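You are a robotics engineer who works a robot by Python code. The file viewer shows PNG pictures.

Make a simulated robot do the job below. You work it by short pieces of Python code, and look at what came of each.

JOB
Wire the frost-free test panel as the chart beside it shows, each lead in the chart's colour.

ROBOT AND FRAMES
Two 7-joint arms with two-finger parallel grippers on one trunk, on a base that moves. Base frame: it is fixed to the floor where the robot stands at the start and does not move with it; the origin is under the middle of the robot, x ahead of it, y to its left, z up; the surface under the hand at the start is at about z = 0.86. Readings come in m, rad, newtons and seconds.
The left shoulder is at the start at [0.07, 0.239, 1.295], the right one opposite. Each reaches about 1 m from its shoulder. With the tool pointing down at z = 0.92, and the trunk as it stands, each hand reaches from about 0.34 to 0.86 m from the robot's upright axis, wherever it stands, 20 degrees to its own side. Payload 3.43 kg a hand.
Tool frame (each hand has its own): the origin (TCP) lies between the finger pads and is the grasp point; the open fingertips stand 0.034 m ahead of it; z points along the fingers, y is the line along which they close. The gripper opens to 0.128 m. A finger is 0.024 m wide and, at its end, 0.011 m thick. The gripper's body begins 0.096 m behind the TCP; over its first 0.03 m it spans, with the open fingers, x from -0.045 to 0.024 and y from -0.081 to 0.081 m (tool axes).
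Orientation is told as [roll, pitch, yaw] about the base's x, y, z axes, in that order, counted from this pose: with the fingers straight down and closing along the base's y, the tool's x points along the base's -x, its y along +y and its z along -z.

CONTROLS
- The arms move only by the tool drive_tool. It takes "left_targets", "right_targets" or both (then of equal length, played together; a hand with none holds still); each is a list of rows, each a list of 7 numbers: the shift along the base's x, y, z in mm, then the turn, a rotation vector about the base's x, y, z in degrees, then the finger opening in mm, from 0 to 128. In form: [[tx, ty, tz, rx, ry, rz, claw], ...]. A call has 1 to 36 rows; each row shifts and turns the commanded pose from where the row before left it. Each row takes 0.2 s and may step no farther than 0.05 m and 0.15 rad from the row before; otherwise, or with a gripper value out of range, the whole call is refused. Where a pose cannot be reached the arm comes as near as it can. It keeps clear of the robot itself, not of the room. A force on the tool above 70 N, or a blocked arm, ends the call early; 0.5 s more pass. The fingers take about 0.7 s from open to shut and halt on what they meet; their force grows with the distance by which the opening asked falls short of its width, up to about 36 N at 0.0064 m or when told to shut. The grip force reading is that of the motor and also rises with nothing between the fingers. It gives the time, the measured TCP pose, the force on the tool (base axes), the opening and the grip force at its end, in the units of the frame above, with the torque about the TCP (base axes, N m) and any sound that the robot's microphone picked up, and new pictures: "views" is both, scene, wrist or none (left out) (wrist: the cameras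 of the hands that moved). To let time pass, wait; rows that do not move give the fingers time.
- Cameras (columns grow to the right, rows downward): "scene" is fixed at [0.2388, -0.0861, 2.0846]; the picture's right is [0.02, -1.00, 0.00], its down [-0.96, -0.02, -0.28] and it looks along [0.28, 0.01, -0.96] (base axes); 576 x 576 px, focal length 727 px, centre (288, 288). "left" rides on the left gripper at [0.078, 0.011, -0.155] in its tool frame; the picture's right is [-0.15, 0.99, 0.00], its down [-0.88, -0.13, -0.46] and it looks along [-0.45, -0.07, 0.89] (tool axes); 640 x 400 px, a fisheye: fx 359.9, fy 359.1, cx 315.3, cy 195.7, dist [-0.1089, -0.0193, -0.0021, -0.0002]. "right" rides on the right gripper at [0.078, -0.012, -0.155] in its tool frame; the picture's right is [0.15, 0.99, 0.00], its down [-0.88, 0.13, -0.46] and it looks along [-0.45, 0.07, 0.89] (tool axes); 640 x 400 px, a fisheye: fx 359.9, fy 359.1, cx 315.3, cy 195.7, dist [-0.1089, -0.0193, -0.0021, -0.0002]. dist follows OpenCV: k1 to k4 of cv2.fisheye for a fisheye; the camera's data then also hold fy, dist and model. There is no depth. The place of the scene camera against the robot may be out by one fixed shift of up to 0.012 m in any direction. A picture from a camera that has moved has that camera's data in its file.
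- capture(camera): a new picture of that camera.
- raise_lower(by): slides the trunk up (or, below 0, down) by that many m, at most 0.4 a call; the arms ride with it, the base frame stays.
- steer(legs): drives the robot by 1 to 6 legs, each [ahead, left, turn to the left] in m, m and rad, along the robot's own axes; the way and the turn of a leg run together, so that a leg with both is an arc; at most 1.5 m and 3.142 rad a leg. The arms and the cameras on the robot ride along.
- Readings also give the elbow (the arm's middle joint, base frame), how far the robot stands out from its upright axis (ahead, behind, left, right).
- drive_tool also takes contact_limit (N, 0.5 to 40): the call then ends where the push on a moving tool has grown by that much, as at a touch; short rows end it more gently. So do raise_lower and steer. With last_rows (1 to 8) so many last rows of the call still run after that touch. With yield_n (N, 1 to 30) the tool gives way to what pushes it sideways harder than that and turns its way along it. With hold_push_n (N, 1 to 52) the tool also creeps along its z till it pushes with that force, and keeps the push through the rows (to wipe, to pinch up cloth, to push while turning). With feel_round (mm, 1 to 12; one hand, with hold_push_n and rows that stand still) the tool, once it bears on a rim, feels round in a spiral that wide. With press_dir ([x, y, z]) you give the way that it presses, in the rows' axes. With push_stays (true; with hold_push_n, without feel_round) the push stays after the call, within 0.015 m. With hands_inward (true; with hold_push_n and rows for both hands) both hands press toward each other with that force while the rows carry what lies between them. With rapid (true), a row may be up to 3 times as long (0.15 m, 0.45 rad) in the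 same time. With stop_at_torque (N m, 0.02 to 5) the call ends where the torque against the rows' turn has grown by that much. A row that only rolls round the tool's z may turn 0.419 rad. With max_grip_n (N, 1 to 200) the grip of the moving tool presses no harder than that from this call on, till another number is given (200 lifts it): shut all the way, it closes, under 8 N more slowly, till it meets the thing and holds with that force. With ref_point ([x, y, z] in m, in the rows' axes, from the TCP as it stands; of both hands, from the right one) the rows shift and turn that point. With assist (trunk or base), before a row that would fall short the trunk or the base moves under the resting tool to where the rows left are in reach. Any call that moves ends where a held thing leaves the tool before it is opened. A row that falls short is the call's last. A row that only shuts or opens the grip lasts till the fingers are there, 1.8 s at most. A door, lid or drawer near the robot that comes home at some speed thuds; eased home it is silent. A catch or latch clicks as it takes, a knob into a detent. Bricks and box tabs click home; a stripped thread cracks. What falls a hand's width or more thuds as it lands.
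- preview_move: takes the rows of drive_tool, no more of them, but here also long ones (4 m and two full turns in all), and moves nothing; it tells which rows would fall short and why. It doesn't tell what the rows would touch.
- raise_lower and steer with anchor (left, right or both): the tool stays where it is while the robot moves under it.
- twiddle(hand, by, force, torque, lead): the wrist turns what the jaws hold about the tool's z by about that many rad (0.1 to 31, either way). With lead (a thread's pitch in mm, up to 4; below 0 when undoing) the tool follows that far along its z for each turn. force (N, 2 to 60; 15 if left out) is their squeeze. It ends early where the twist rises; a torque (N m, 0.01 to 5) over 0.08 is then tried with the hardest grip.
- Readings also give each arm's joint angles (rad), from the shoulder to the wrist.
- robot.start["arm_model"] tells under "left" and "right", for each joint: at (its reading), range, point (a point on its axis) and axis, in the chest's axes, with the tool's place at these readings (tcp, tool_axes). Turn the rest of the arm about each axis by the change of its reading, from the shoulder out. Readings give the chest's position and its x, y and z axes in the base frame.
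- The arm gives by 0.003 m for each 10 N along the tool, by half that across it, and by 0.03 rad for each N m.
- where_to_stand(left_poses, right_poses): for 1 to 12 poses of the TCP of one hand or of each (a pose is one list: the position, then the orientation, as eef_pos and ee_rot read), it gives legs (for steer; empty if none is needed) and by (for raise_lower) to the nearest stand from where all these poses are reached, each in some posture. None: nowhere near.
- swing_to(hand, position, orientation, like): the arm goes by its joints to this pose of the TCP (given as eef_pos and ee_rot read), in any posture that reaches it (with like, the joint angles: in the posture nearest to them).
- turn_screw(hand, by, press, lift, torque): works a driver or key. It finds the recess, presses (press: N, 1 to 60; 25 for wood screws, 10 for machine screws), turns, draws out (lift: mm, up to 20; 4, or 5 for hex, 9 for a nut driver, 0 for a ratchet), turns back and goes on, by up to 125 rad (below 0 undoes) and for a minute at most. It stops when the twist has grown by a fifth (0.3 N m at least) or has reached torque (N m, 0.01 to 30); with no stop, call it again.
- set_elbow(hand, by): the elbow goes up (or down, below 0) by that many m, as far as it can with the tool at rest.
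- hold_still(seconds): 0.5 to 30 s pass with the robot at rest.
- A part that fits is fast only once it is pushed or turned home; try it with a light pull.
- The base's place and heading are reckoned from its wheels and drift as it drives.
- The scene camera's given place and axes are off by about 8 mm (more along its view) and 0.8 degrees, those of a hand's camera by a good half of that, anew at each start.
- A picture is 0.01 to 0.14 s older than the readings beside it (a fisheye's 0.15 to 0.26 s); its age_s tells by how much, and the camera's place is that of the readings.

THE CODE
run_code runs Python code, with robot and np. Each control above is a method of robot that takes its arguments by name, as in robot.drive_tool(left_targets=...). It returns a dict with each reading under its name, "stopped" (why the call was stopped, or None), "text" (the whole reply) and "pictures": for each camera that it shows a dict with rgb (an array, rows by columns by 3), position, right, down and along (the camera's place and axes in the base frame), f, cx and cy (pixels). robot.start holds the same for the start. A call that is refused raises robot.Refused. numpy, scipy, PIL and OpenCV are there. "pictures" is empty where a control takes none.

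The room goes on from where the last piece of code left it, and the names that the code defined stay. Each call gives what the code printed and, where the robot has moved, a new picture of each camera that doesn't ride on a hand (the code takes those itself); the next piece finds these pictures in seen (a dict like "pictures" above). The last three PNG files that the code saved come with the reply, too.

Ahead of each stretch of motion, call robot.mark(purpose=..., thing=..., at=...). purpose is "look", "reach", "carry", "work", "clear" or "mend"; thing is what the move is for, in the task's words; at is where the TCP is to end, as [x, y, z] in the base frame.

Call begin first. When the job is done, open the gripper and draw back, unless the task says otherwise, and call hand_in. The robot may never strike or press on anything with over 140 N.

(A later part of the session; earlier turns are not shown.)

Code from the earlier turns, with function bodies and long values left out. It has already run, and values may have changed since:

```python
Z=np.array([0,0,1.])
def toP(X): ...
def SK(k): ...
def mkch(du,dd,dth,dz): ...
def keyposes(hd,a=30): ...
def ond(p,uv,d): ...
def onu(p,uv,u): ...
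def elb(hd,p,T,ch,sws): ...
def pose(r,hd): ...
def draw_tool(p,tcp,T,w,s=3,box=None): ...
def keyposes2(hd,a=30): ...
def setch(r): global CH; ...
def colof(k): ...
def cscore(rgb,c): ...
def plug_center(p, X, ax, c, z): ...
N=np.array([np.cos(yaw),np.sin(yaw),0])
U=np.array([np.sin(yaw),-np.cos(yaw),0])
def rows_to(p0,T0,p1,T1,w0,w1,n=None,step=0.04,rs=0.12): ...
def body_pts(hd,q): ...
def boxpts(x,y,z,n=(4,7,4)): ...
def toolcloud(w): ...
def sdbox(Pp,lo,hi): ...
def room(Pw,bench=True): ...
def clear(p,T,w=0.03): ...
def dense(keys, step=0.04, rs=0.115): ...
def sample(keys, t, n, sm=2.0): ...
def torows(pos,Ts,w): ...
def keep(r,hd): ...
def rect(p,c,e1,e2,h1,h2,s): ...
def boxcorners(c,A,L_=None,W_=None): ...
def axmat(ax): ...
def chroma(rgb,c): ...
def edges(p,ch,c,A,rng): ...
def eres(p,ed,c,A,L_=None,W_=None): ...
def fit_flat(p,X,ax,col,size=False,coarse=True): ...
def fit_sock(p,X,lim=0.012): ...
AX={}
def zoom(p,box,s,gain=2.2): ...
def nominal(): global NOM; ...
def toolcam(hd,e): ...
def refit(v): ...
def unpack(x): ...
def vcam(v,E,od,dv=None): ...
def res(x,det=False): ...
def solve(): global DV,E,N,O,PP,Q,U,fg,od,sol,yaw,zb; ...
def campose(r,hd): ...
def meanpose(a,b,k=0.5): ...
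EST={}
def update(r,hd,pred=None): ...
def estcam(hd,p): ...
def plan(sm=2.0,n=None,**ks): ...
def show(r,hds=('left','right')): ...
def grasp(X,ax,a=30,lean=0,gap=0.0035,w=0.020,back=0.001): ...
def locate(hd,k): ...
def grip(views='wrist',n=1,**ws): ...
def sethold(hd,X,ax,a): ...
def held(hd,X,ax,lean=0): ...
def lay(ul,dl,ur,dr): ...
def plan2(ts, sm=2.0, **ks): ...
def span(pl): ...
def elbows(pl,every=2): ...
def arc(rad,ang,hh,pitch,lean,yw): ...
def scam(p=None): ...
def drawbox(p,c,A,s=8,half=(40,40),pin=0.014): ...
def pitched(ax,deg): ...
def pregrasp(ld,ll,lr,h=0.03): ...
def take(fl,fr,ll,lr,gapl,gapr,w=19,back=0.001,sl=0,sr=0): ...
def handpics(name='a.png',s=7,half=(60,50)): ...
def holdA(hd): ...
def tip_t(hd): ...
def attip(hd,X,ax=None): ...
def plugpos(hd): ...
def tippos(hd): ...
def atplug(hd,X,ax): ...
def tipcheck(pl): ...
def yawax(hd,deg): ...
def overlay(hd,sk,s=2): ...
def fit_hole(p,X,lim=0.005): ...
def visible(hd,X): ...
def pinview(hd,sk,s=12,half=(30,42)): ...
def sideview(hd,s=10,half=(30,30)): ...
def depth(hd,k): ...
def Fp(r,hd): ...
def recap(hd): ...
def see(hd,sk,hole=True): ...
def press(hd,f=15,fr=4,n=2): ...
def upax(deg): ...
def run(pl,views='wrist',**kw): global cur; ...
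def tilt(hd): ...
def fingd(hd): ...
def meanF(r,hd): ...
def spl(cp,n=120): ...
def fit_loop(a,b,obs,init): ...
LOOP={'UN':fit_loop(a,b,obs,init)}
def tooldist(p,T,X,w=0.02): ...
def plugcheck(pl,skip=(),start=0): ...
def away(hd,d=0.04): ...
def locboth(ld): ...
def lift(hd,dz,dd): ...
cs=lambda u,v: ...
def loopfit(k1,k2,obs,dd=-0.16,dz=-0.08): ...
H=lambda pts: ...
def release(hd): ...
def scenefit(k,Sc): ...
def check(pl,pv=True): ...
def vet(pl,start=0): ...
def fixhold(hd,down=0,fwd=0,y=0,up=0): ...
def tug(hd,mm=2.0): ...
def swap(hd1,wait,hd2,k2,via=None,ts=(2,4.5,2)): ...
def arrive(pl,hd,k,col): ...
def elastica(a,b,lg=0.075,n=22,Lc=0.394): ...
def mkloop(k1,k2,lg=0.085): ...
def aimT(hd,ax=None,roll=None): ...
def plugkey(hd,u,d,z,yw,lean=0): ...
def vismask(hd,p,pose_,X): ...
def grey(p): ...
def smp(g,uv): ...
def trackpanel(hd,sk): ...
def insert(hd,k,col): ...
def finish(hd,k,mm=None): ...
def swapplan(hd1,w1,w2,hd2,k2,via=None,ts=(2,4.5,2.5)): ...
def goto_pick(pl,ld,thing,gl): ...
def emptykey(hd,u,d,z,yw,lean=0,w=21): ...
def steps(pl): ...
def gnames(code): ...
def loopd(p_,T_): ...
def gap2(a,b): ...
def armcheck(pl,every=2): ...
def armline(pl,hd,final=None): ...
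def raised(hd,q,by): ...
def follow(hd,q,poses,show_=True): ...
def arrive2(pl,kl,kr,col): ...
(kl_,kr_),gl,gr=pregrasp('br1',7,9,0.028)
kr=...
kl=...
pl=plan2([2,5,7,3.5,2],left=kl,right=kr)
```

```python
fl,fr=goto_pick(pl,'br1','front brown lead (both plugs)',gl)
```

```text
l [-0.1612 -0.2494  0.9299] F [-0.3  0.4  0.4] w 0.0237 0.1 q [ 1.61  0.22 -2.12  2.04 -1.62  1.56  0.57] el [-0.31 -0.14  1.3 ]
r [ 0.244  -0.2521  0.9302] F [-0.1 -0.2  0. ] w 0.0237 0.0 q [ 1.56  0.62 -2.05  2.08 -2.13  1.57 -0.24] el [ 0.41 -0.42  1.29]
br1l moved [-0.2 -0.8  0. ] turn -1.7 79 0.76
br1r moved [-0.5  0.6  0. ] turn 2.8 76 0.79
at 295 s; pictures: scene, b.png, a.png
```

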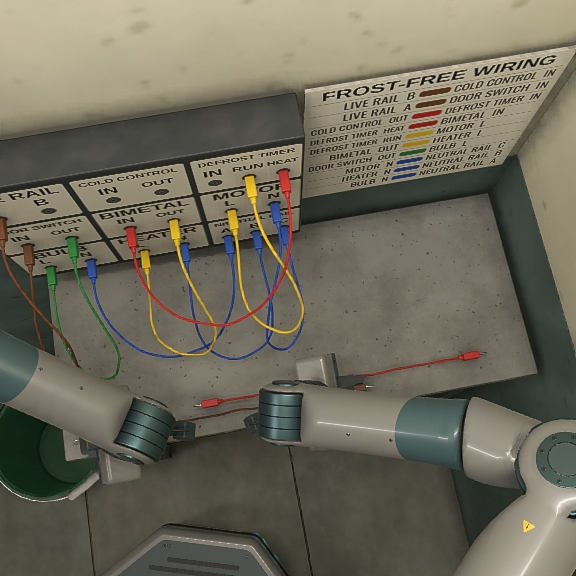

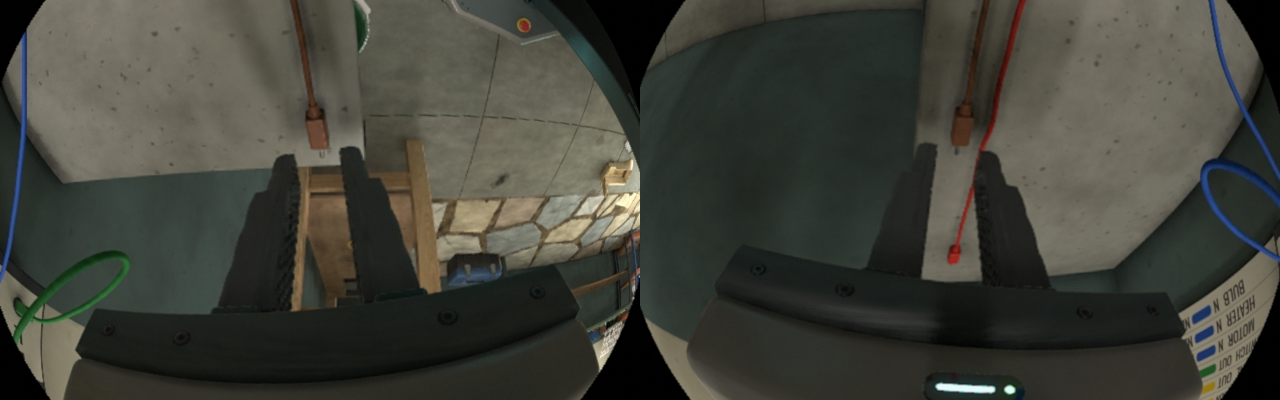

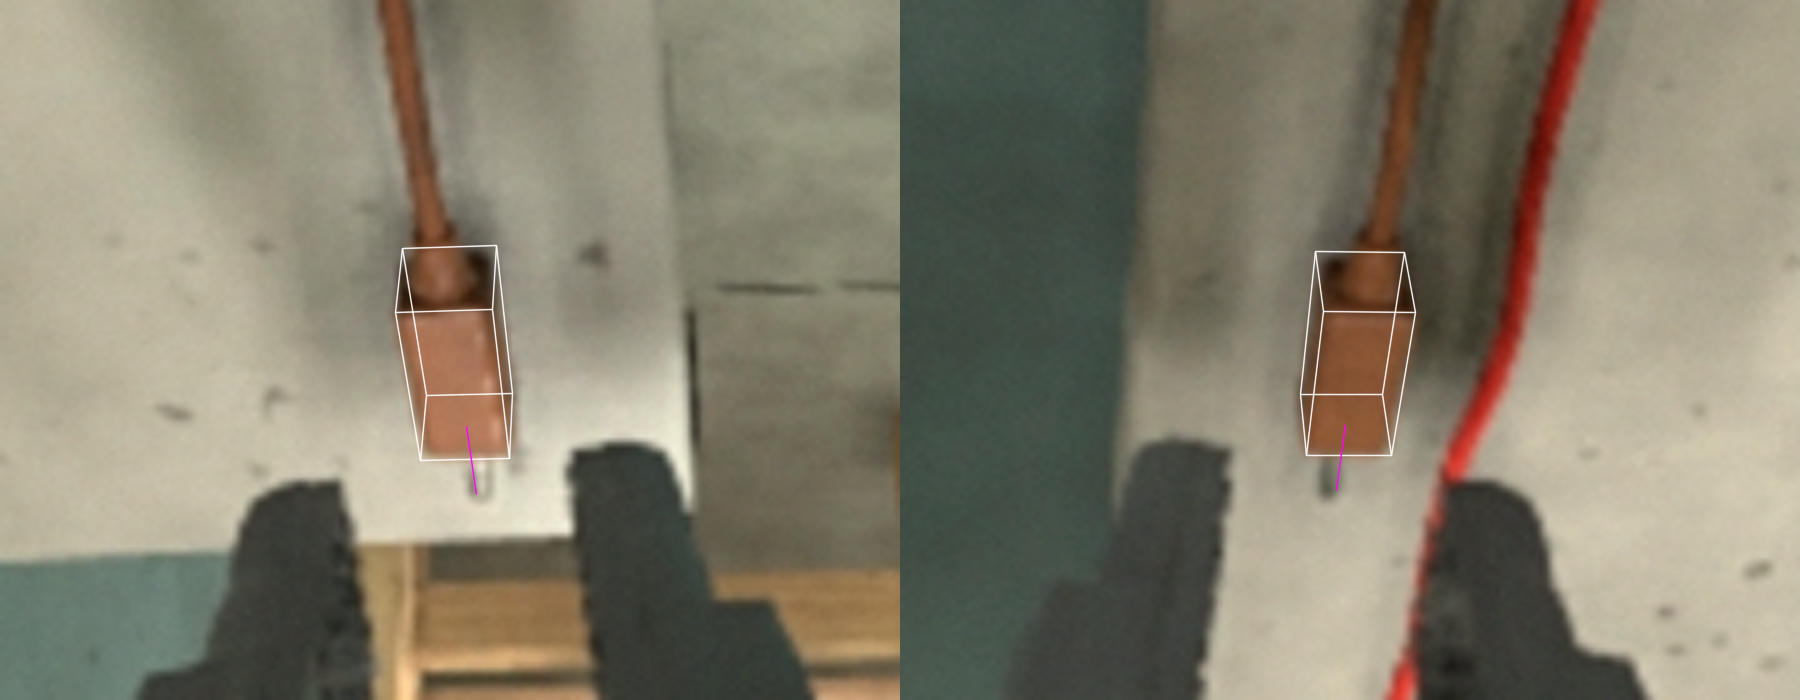

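```python
fl['ax']=AX['br1l']*0.8+fl['ax']*0.2; fr['ax']=AX['br1r'].copy(); fr['c']=fr['c']+0.0005*N
for f_ in(fl,fr): f_['ax']/=np.linalg.norm(f_['ax'])
r=take(fl,fr,7,9,0.0019,0.0014,w=17.5)
if r is not None: recap('left'); recap('right'); handpics()
```

```text
left 5 rows; least room (0.1082, 'cam/bench') at 5
right 5 rows; least room (0.1069, 'cam/bench') at 5
hands apart 0.036 at 5
l [-0.1616 -0.2468  0.8997] F [-0.2 -0.7 -0.2] w 0.0177 0.1 q [ 1.56  0.22 -2.15  2.   -1.68  1.53  0.57] el [-0.31 -0.14  1.28]
r [ 0.243  -0.2452  0.9   ] F [-0.7 -0.9  0.5] w 0.0176 0.1 q [ 1.5   0.59 -2.07  2.02 -2.17  1.54 -0.25] el [ 0.4  -0.42  1.26]
height left over [-0.0001  0.0002]
l [-0.1616 -0.2471  0.8998] F [0.3 0.1 1.1] w 0.0106 36.4 q [ 1.56  0.22 -2.15  2.   -1.68  1.53  0.57] el [-0.31 -0.14  1.28]
r [ 0.2431 -0.2452  0.9   ] F [-1.4  0.1  0. ] w 0.0111 35.9 q [ 1.5   0.59 -2.07  2.01 -2.17  1.54 -0.25] el [ 0.4  -0.42  1.26]
{'left': {'c': array([0.0007, 0.    , 0.0372]), 'a': 28}, 'right': {'c': array([0.0005, 0.    , 0.0375]), 'a': 28}}
at 298 s; pictures: scene, a.png
```

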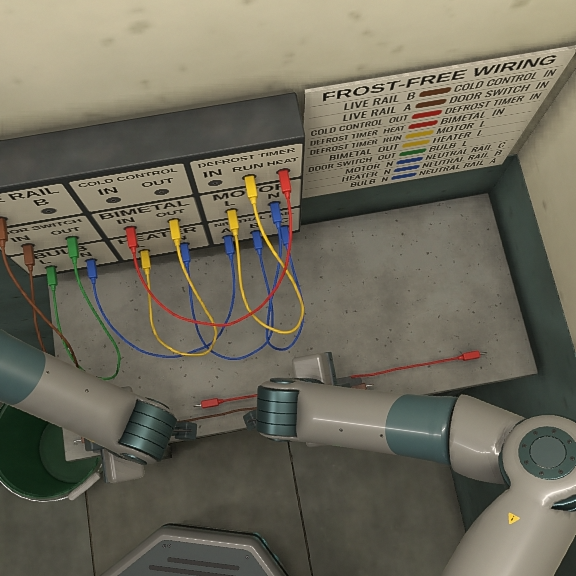

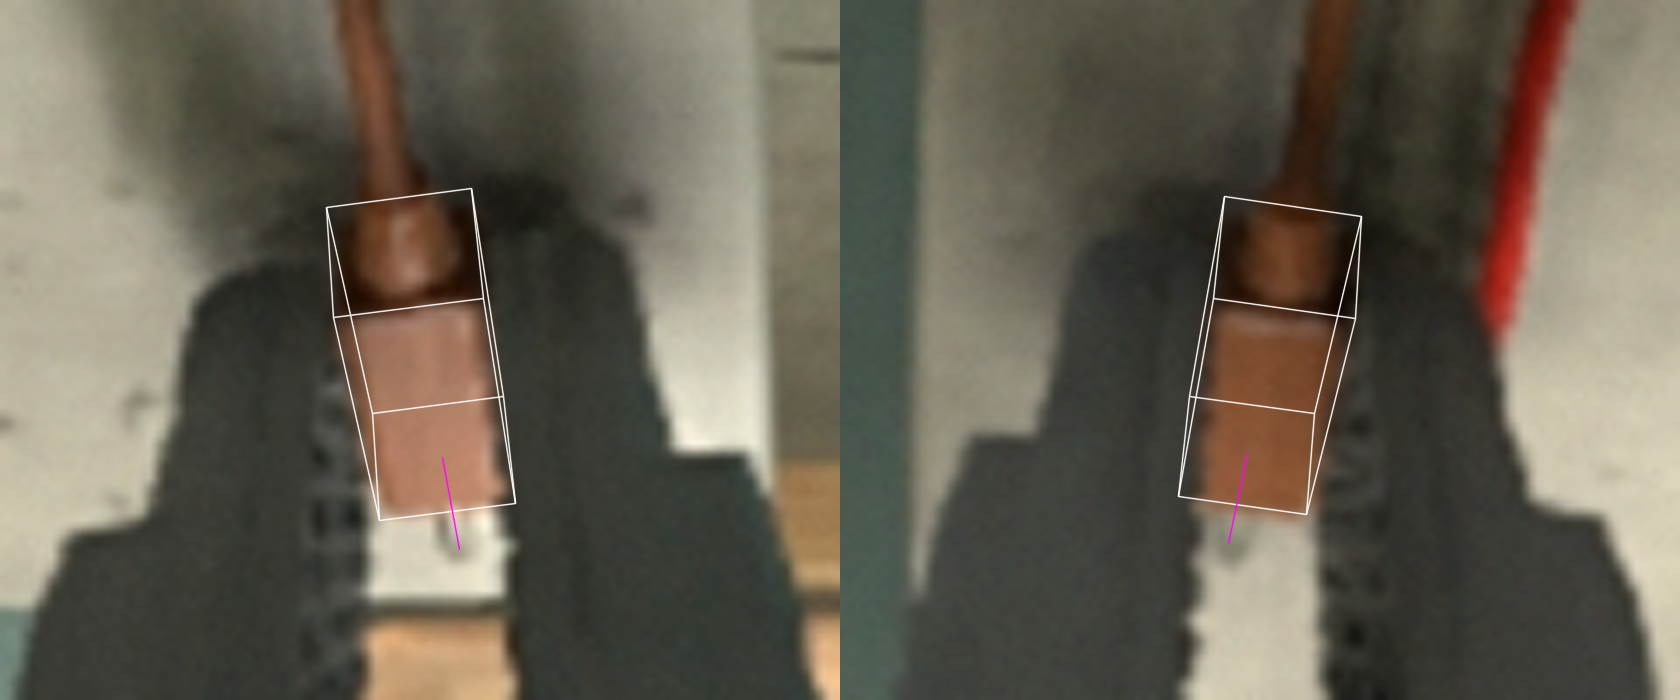

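```python
s=SK('CI')
kl=[lift('left',0.028,-0.004),plugkey('left',-0.18,-0.25,0.95,88,6),plugkey('left',-0.195,-0.245,1.12,62,2),plugkey('left',-0.22,-0.125,1.25,12),plugkey('left',-0.22,-0.10,1.25,5)]
kr=[lift('right',0.028,-0.004),plugkey('right',0.255,-0.25,0.95,88,7),plugkey('right',0.20,-0.26,1.13,60,2),(*attip('right',s-0.06*N+0.012*Z+0.04*U,upax(1)),0),(*attip('right',s-0.011*N,upax(1)),0)]
pl=plan2([1.5,2,6,10,3],left=kl,right=kr); print(vet(pl,2),steps(pl)); armcheck(pl)
for i_ in range(0,len(pl['left'][0]),3): print(i_,toP(pl['left'][0][i_]).round(3),loopd(pl['left'][0][i_],pl['left'][1][i_]),toP(pl['right'][0][i_]).round(3),loopd(pl['right'][0][i_],pl['right'][1][i_]))
```

```text
left 25 rows; least room (0.1085, 'cam/bench') at 0
right 25 rows; least room (0.0828, 'house/panel') at 25
hands apart 0.034 at 6
left elbow umax -0.312 forearm to panel 0.098 j6max 1.78 err 0.0000 q [ 2.11  0.76 -1.65  2.19 -1.57  1.69 -1.38]
right elbow umax 0.409 forearm to panel 0.179 j6max 1.68 err 0.0000 q [ 1.95  0.21 -1.63  1.65 -1.67  1.36 -1.96]
left tip d max -0.0726
right tip d max -0.0110
left to seated plugs (0.062, 'fing', 'LA', 25) to loops (0.009, 'house', 'UL', 2)
right to seated plugs (0.092, 'fing', 'BI', 25) to loops (0.002, 'house', 'NC', 2)
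span [0.439 0.439 0.438 0.438 0.436 0.432 0.426 0.42  0.413 0.407 0.4   0.39  0.375 0.36  0.344 0.328 0.312 0.296 0.28  0.264 0.248 0.233 0.221 0.211 0.203 0.201]
steps {'left': (27.9, 0.085), 'right': (30.7, 0.102)}
True True
left forearm to plugs (0.085, 2) to loops (-0.02, 2) j4max 2.30
right forearm to plugs (0.189, 2) to loops (0.04, 2) j4max 2.30
0 [-0.162 -0.247  0.9  ] [('UL', 0.008, 'house')] [ 0.243 -0.245  0.9  ] [('NC', 0.002, 'house')]
3 [-0.162 -0.252  0.941] [('UL', 0.009, 'house')] [ 0.242 -0.25   0.941] [('NC', 0.005, 'house')]
6 [-0.167 -0.254  1.022] [] [ 0.226 -0.258  1.025] []
9 [-0.176 -0.254  1.106] [] [ 0.2   -0.265  1.113] []
12 [-0.185 -0.24   1.17 ] [] [ 0.164 -0.249  1.177] []
15 [-0.196 -0.207  1.208] [] [ 0.112 -0.201  1.209] []
18 [-0.206 -0.174  1.246] [] [ 0.06  -0.152  1.241] []
21 [-0.216 -0.142  1.28 ] [] [ 0.01  -0.104  1.269] []
24 [-0.218 -0.119  1.283] [] [-0.027 -0.06   1.261] []
at 298 s; pictures: scene
```

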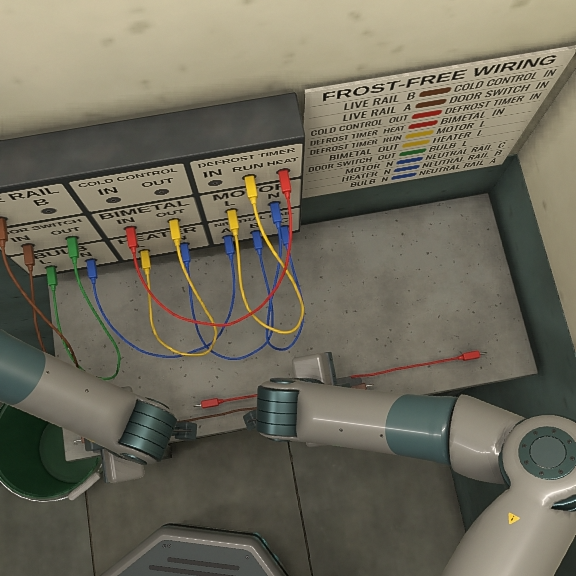

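```python
kl[2]=plugkey('left',-0.195,-0.245,1.14,62,2)
kr[2]=plugkey('right',0.20,-0.26,1.17,60,2); kr[3]=(*attip('right',s-0.06*N+0.02*Z+0.04*U,upax(1)),0)
pl=plan2([1.5,2,6.5,9.5,3],left=kl,right=kr)
if vet(pl,2) and steps(pl): arrive(pl,'right','CI','brown')
```

```text
left 25 rows; least room (0.1085, 'cam/bench') at 0
right 25 rows; least room (0.0828, 'house/panel') at 25
hands apart 0.034 at 5
left elbow umax -0.312 forearm to panel 0.098 j6max 1.80 err 0.0000 q [ 2.1   0.76 -1.64  2.19 -1.57  1.7  -1.38]
right elbow umax 0.410 forearm to panel 0.179 j6max 1.71 err 0.0000 q [ 1.94  0.22 -1.62  1.65 -1.68  1.37 -1.96]
left tip d max -0.0726
right tip d max -0.0110
left to seated plugs (0.062, 'fing', 'LA', 25) to loops (0.009, 'house', 'UL', 2)
right to seated plugs (0.092, 'fing', 'BI', 25) to loops (0.002, 'house', 'NC', 2)
span [0.439 0.439 0.438 0.438 0.436 0.432 0.427 0.421 0.415 0.409 0.404 0.396 0.383 0.367 0.35  0.333 0.316 0.299 0.282 0.265 0.249 0.233 0.221 0.211 0.203 0.201]
steps {'left': (28.7, 0.09), 'right': (34.1, 0.108)}
l [-0.2182 -0.1161  1.2826] F [-0.1 -0.4 -0.2] w 0.0105 36.3 q [ 2.14  0.75 -1.69  2.18 -1.55  1.67 -1.37] el [-0.55 -0.22  1.48]
r [-0.03   -0.0558  1.2593] F [ 0.6 -0.2 -0.1] w 0.011 35.9 q [ 1.95  0.22 -1.63  1.66 -1.67  1.35 -1.96] el [ 0.26 -0.35  1.46]
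right sees ['LB', 'CO', 'TI'] hole 0.72 shift [ 0.1  0.7 -0.3] rot [ 0.04  0.01 -0.06] res 0.50
[ 0.1 -9.9 -1.2] [0. 1.]
left sees ['LB', 'TI'] hole 0.00 shift [-0.6  0.7  0.5] rot [-0.04 -0.02  0.04] res 0.20
at 305 s; pictures: scene, a.png, b.png
```

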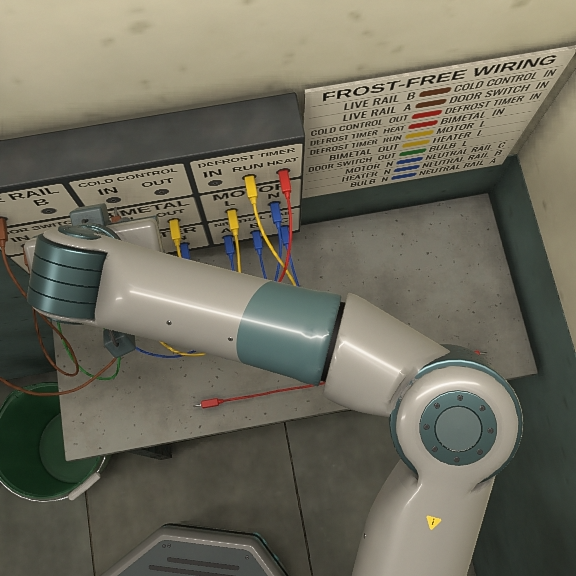

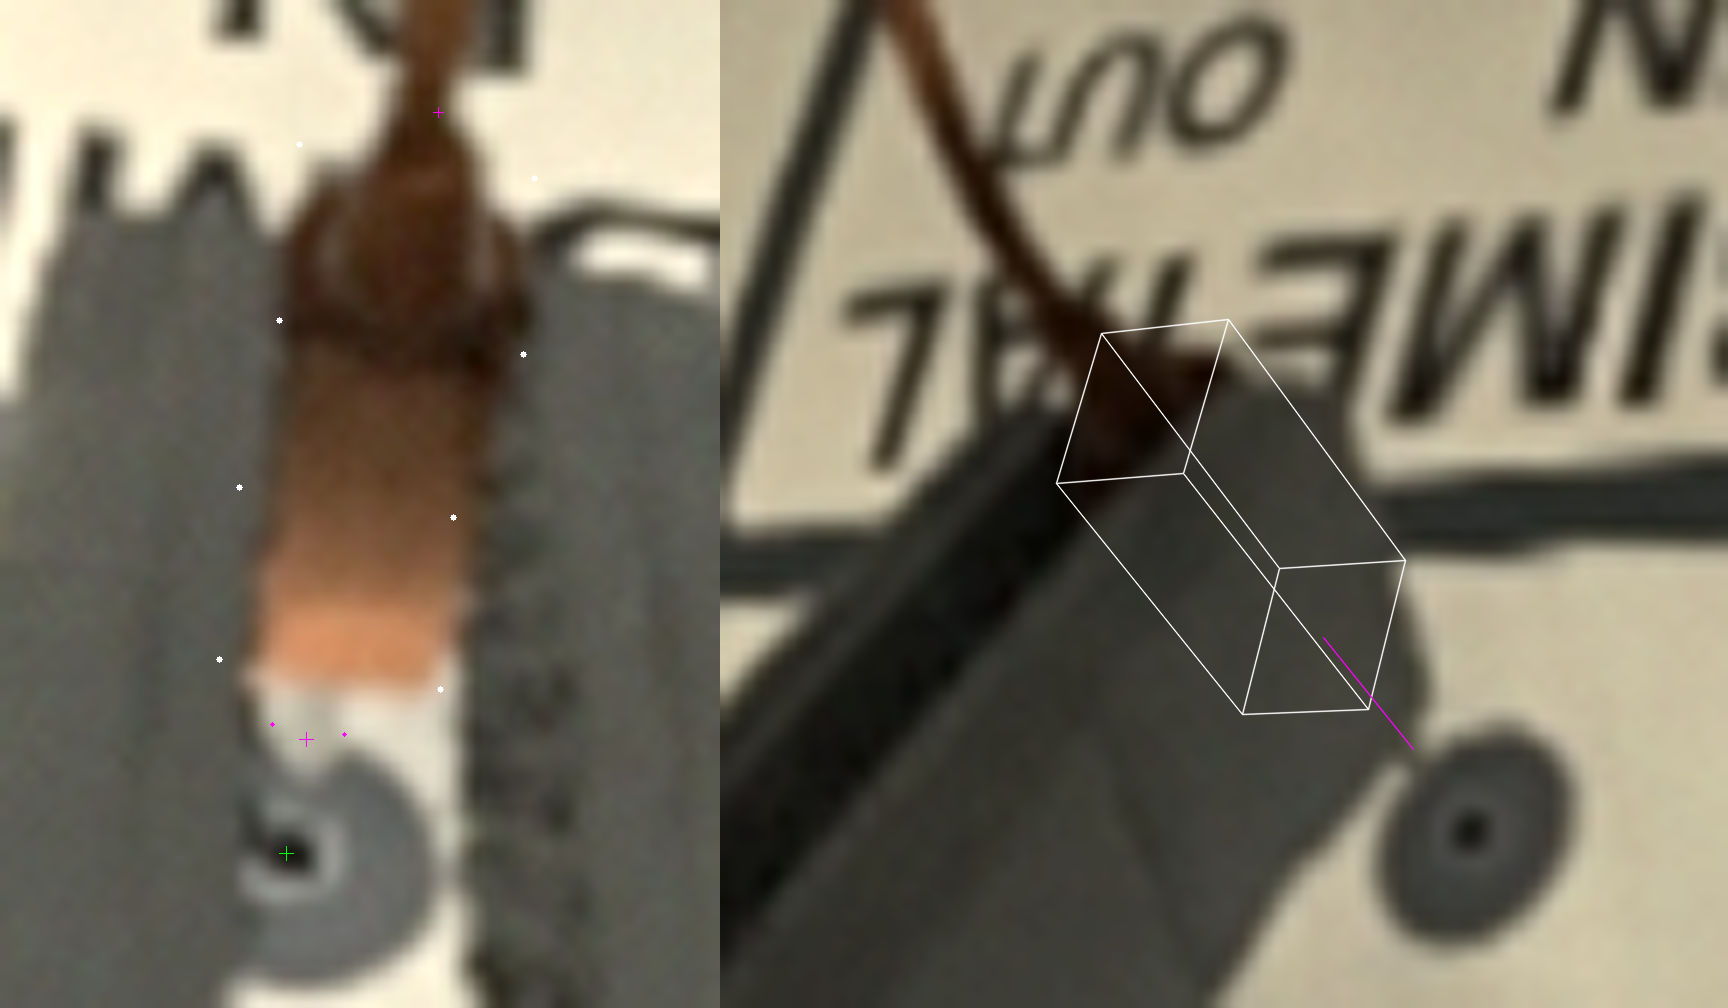

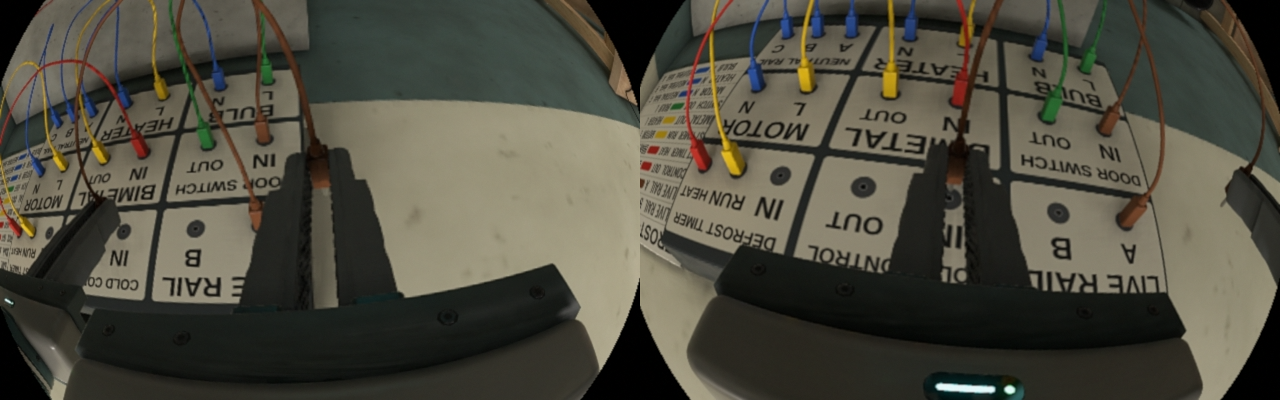

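```python
fixhold('right',1.0,0,0,0.2)
print(insert('right','CI','brown') and finish('right','CI'))
```

```text
r [-0.0299 -0.0512  1.2595] F [-0.1  0.  -0.7] w 0.011 35.7 q [ 1.95  0.22 -1.63  1.66 -1.69  1.35 -1.96] el [ 0.26 -0.34  1.46]
right sees ['LB', 'CO', 'TI'] hole 0.00 shift [ 0.1 -0.  -0.1] rot [-0.03 -0.01  0.02] res 0.09
right tracked 6738 shift [-0.3  0.1  0.5] rot [-0.09  0.2  -0.06] res 0.25
at mouth [ 0.1 -5.3  0.4]
STOPPED stopped in row 11 (right hand): the force on the tool changed by as much as was asked; the commanded pose now lies on the row's line, as far along as the tool got
['heard: snap', "stopped in row 11 (right hand): the force on the tool changed by as much as was asked; the commanded pose now lies on the row's line, as far along as the tool got"]
r [-0.0306 -0.0335  1.2592] F [-0.3 -7.3  1.9] w 0.011 35.7 q [ 1.93  0.19 -1.63  1.57 -1.67  1.35 -2.02] el [ 0.25 -0.34  1.45]
right sees ['LB', 'CO', 'TI'] hole 0.00 shift [1.  1.  0.4] rot [ 0.   -0.   -0.02] res 0.10
right tracked 6835 shift [-0.3  0.   0.4] rot [-0.07  0.02 -0.13] res 0.27
took 2.9 snap True [ 0.  12.8 -0.3] [-0.  -0.1] [-5.5 -5.5]
r [-0.0307 -0.0339  1.2579] F [-2.4  3.5 -2.7] w 0.011 36.0 q [ 1.93  0.21 -1.63  1.6  -1.69  1.33 -2.  ] el [ 0.26 -0.34  1.45]
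right sees ['LB', 'CO', 'TI'] hole 0.00 shift [1.1 0.7 0.9] rot [ 0.02 -0.   -0.03] res 0.10
right tracked 6747 shift [-0.3  0.   0.4] rot [-0.03  0.05 -0.11] res 0.27
pull 5.0 mm [-1.4  2.1 -1.6] depth 12.8 -> 12.7
True
at 310 s; pictures: scene, a.png
```

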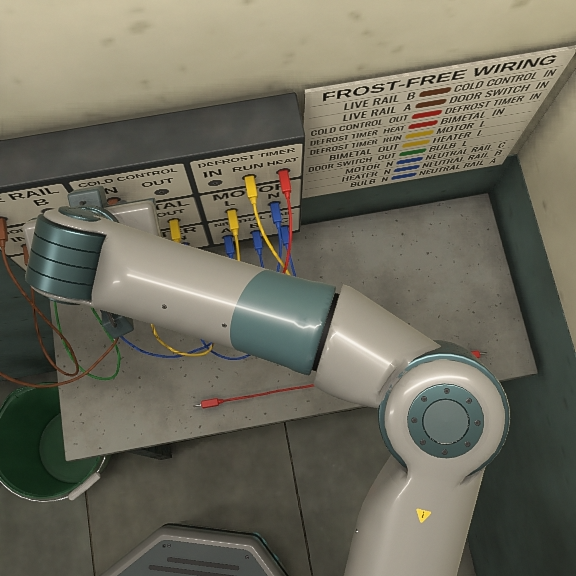

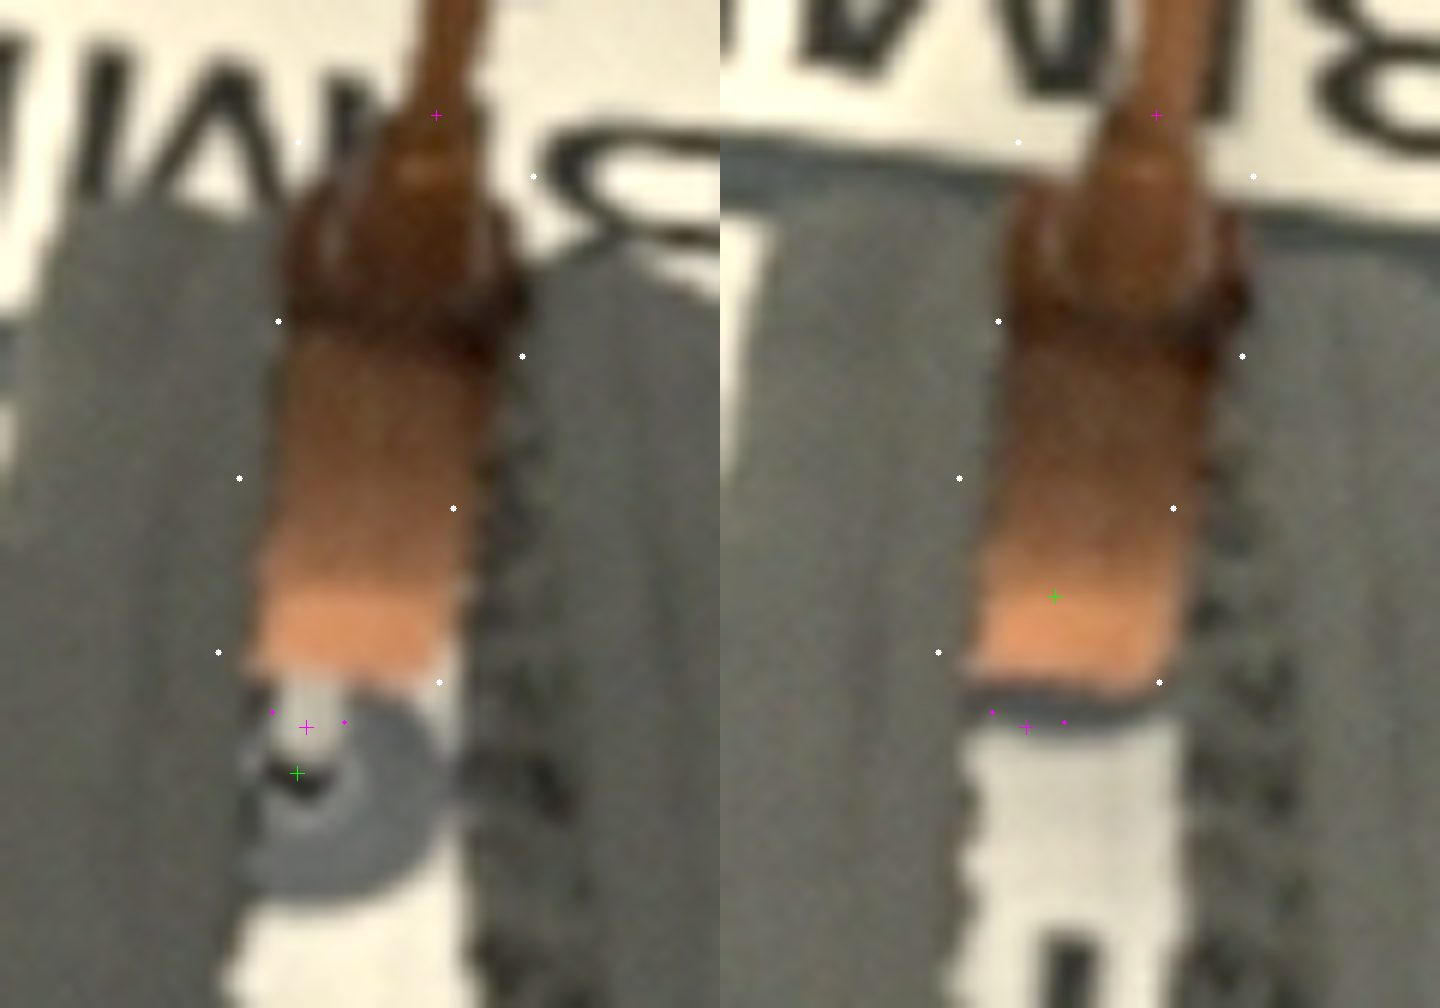

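```python
release('right')
(kl_,kr_),gl,gr=pregrasp('r1',9,0,0.03)
s=SK('LB')
kr=[away('right',0.04),emptykey('right',0.17,-0.135,1.29,28),emptykey('right',0.37,-0.195,1.11,74),(kr_[0]+0.04*Z-0.005*U,kr_[1],24),kr_]
kl=[(*EST['left'],0),plugkey('left',-0.19,-0.098,1.255,3),(*attip('left',s-0.05*N+0.022*Z-0.018*U,upax(1)),0),(*attip('left',s-0.022*N+0.004*Z-0.002*U,upax(1)),0),(*attip('left',s-0.011*N,upax(1)),0)]
pl=plan2([2,5.5,7.5,4,2],left=kl,right=kr)
ok=vet(pl,2) and steps(pl); armcheck(pl); print(ok)
if ok: arrive(pl,'left','LB','brown')
```

```text
r [-0.03   -0.0336  1.2588] F [-0.4  0.1  0. ] w 0.0209 0.0 q [ 1.93  0.2  -1.63  1.6  -1.69  1.34 -2.  ] el [ 0.26 -0.34  1.45]
left 23 rows; least room (0.0824, 'house/panel') at 23
right 23 rows; least room (0.0612, 'fing/wall') at 0
hands apart 0.051 at 2
left elbow umax -0.449 forearm to panel 0.174 j6max 1.67 err 0.0000 q [ 2.03  0.52 -1.72  1.92 -1.67  1.57 -1.47]
right elbow umax 0.465 forearm to panel 0.183 j6max 1.61 err 0.0000 q [ 1.56  0.84 -2.01  1.68 -2.05  1.42 -0.89]
left tip d max -0.0110
left to seated plugs (0.035, 'fing', 'LA', 19) to loops (0.029, 'fing', 'DI', 13)
right to seated plugs (0.007, 'fing', 'CI', 2) to loops (0.035, 'fing', 'ML', 9)
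steps {'left': (9.2, 0.007), 'right': (39.4, 0.107)}
left forearm to plugs (0.216, 23) to loops (0.202, 22) j4max 2.18
right forearm to plugs (0.163, 18) to loops (0.109, 18) j4max 1.95
True
l [-0.11   -0.0564  1.2602] F [-0.6 -0.1  0.9] w 0.0105 36.1 q [ 2.04  0.53 -1.71  1.92 -1.67  1.58 -1.48] el [-0.45 -0.18  1.46]
r [ 0.441  -0.222   0.9298] F [-0.1 -0.7  0. ] w 0.0249 0.1 q [ 1.57  0.85 -2.    1.7  -2.05  1.43 -0.89] el [ 0.46 -0.51  1.28]
left sees ['CO', 'TI'] hole 0.74 shift [ 1.6 -0.3  0.1] rot [ 0.01  0.   -0.03] res 0.05
[  1.8 -11.7   0.4] [0.1 1.1]
right sees no socket
at 317 s; pictures: scene, a.png, b.png
```

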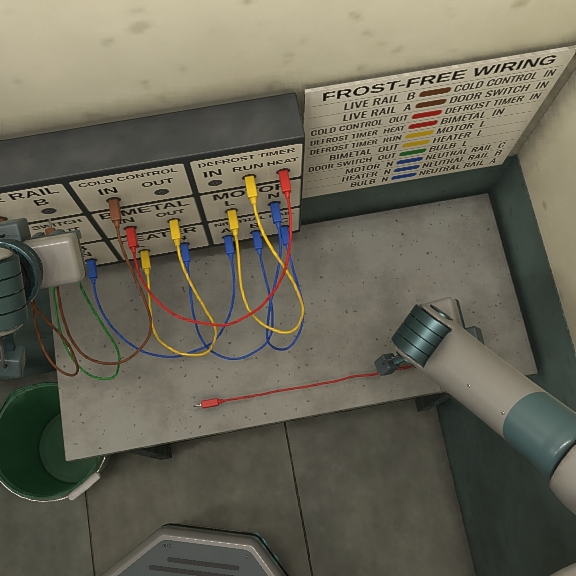

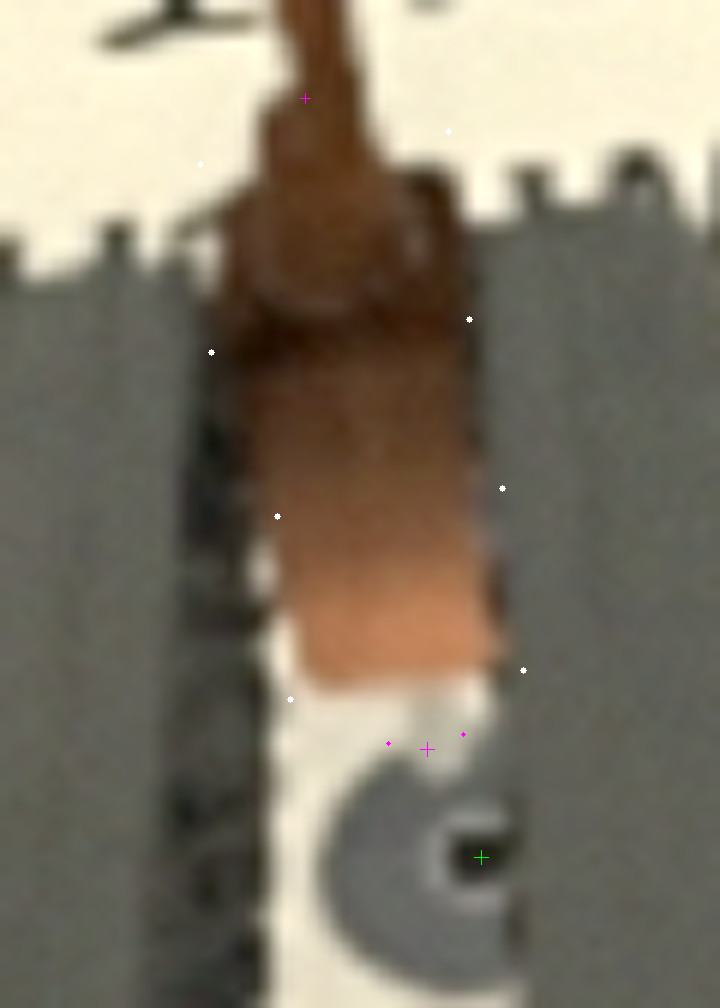

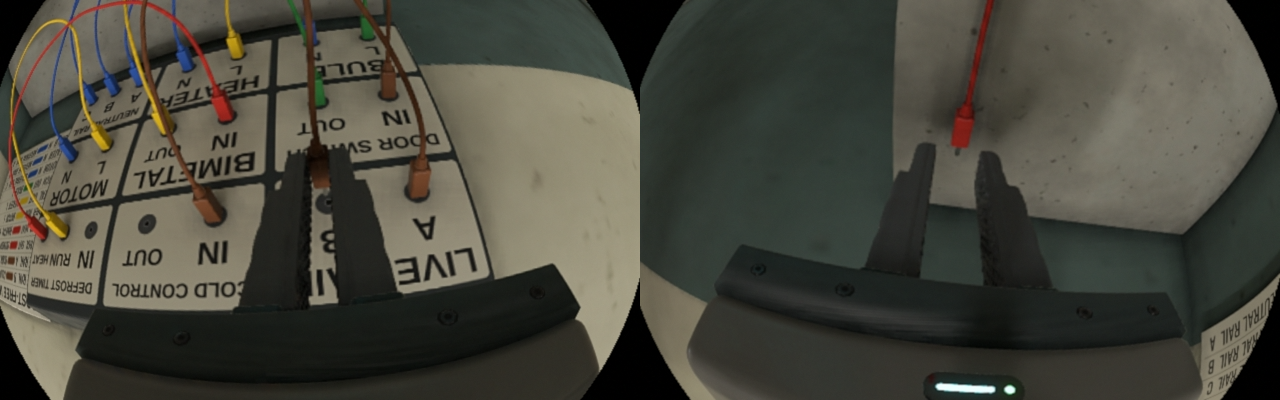

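```python
fixhold('left',1.2,0.2,0.6,0.3)
print(insert('left','LB','brown') and finish('left','LB'))
```

```text
l [-0.1103 -0.0504  1.2592] F [ 1.  -0.2 -0.2] w 0.0105 36.1 q [ 2.04  0.53 -1.71  1.92 -1.69  1.57 -1.49] el [-0.45 -0.18  1.47]
left sees ['CO', 'TI'] hole 0.00 shift [ 0.3 -0.6  0.1] rot [-0.01  0.   -0.02] res 0.12
left tracked 3699 shift [-0.1  0.4  0.6] rot [-0.13  0.61 -0.04] res 0.26
at mouth [-0.5 -5.2  0.3]
STOPPED stopped in row 11 (left hand): the force on the tool changed by as much as was asked; the commanded pose now lies on the row's line, as far along as the tool got
['heard: snap', "stopped in row 11 (left hand): the force on the tool changed by as much as was asked; the commanded pose now lies on the row's line, as far along as the tool got"]
l [-0.1096 -0.0331  1.2599] F [-2.5 -6.7 -0.4] w 0.0105 35.4 q [ 2.02  0.52 -1.71  1.85 -1.69  1.57 -1.54] el [-0.45 -0.17  1.46]
left sees ['CO', 'TI'] hole 0.00 shift [ 0.2 -0.1  0.1] rot [-0. -0. -0.] res 0.01
left tracked 3695 shift [0.3 0.6 0. ] rot [-0.09  0.32 -0.05] res 0.36
took 2.8 snap True [ 0.  12.8  0.2] [-0.3  0.1] [-5.4 -5.6]
l [-0.1095 -0.036   1.2594] F [-0.1  4.1  1.8] w 0.0105 35.8 q [ 2.02  0.53 -1.72  1.88 -1.72  1.57 -1.51] el [-0.45 -0.18  1.46]
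left sees ['CO', 'TI'] hole 0.00 shift [-0.7  1.4  0.9] rot [-0.02 -0.01  0.03] res 0.09
left tracked 3772 shift [ 0.8  0.9 -1.4] rot [ 0.05 -0.78 -0.09] res 0.36
pull 5.0 mm [-0.2  3.4  1.9] depth 12.8 -> 12.5
True
at 322 s; pictures: scene, a.png
```

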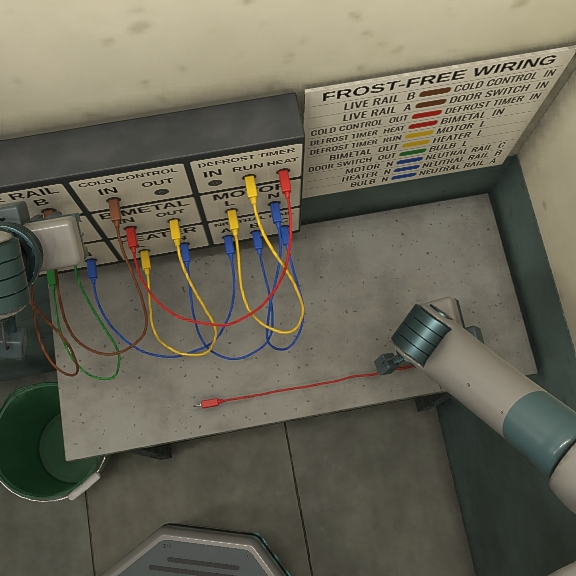

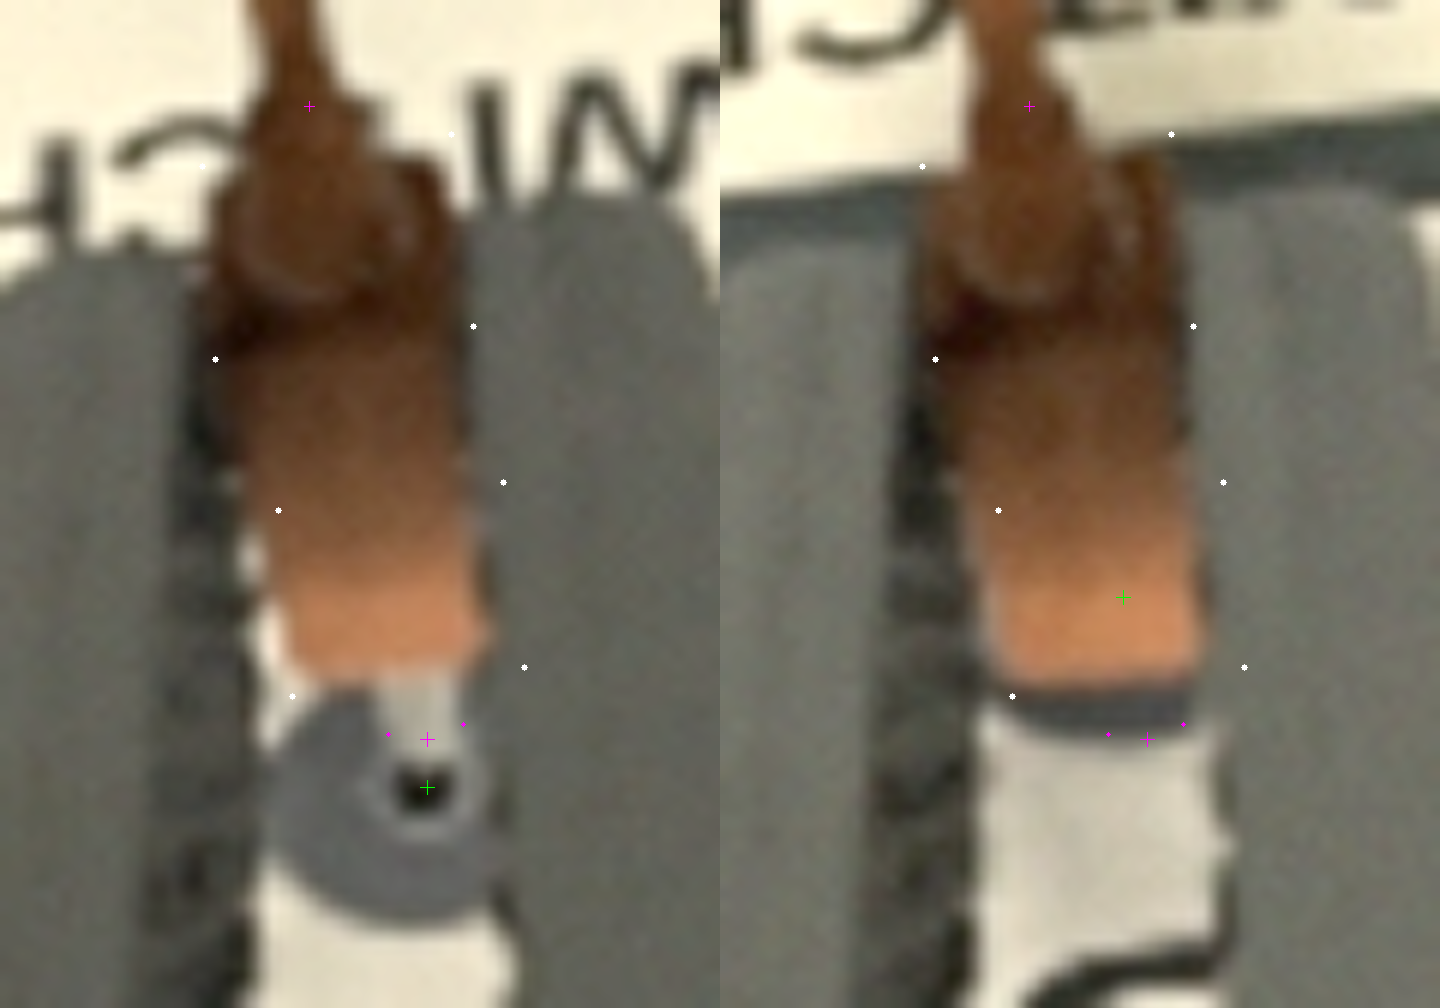

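```python
release('left'); LOOP['LB']=mkloop('LB','CI',0.105)
(kl_,kr_),gl,gr=pregrasp('r1',10,0,0.028)
print(loopd(*gl))
kl=[away('left',0.036),emptykey('left',-0.07,-0.19,1.27,28,2),emptykey('left',0.01,-0.26,1.09,75,8),(kl_[0]+0.035*Z-0.018*N,kl_[1],24),kl_]
pl=plan2([2,5,7,4,2],left=kl,right=[(*EST['right'],24)]*5)
print(vet(pl,2),steps(pl)); armcheck(pl)
for i_ in range(0,len(pl['left'][0]),2): print(i_,toP(pl['left'][0][i_]).round(3),loopd(pl['left'][0][i_],pl['left'][1][i_]))
```

```text
l [-0.1096 -0.034   1.2587] F [-0.1 -0.2  1.1] w 0.0207 0.0 q [ 2.02  0.53 -1.72  1.88 -1.72  1.57 -1.52] el [-0.45 -0.18  1.46]
[('HL', 0.008, 'house')]
left 22 rows; least room (0.0613, 'fing/wall') at 0
right 22 rows; least room (0.1054, 'fing/rwall') at 0
hands apart 0.043 at 22
left elbow umax -0.138 forearm to panel 0.130 j6max 1.74 err 0.0000 q [ 1.64 -0.21 -2.11  1.47 -1.41  1.54  0.38]
right elbow umax 0.464 forearm to panel 0.202 j6max 1.43 err 0.0000 q [ 1.57  0.84 -2.    1.69 -2.04  1.43 -0.89]
left to seated plugs (0.005, 'fing', 'LB', 2) to loops (0.009, 'house', 'HL', 22)
right to seated plugs (0.142, 'wrist', 'TH', 2) to loops (0.088, 'wrist', 'ML', 2)
steps {'left': (32.0, 0.118), 'right': (0.0, 0.0)}
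True True
left forearm to plugs (0.105, 22) to loops (0.026, 22) j4max 2.00
right forearm to plugs (0.19, 2) to loops (0.125, 2) j4max 1.69
0 [-0.11  -0.034  1.259] [('LB', 0.007, 'fing')]
2 [-0.11  -0.043  1.274] []
4 [-0.102 -0.08   1.286] []
6 [-0.086 -0.135  1.278] []
8 [-0.069 -0.186  1.264] []
10 [-0.047 -0.21   1.219] []
12 [-0.024 -0.23   1.167] []
14 [-0.001 -0.25   1.116] []
16 [ 0.017 -0.258  1.059] []
18 [ 0.03  -0.253  0.997] []
20 [ 0.037 -0.241  0.948] []
22 [ 0.037 -0.232  0.93 ] [('HL', 0.009, 'house')]
at 324 s; pictures: scene
```

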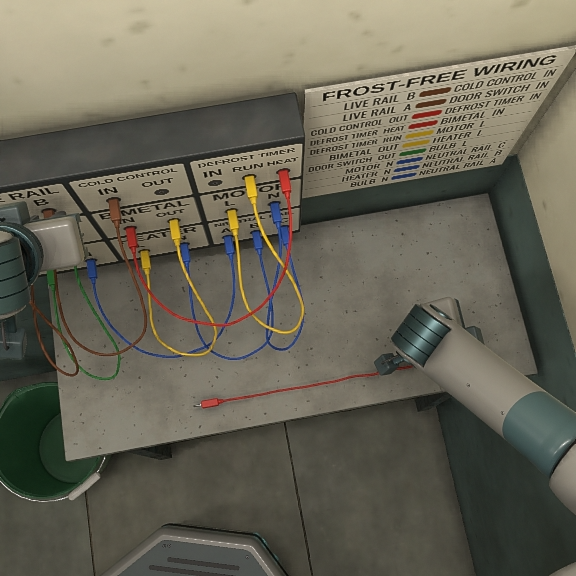

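```python
fl,fr=goto_pick(pl,'r1','last red lead (both plugs)',gl)
```

```text
l [ 0.0376 -0.234   0.9297] F [-0.3 -0.5  0.2] w 0.0237 0.1 q [ 1.62 -0.2  -2.09  1.47 -1.44  1.57  0.39] el [-0.14 -0.2   1.3 ]
r [ 0.4409 -0.2221  0.9302] F [-0.4 -0.2 -0.1] w 0.0249 0.0 q [ 1.58  0.84 -2.    1.7  -2.04  1.44 -0.88] el [ 0.46 -0.5   1.28]
r1l moved [-1.  -0.5  0. ] turn -2.6 73 0.73
r1r moved [0.  0.4 0. ] turn 0.5 82 0.3
at 329 s; pictures: scene, b.png, a.png
```

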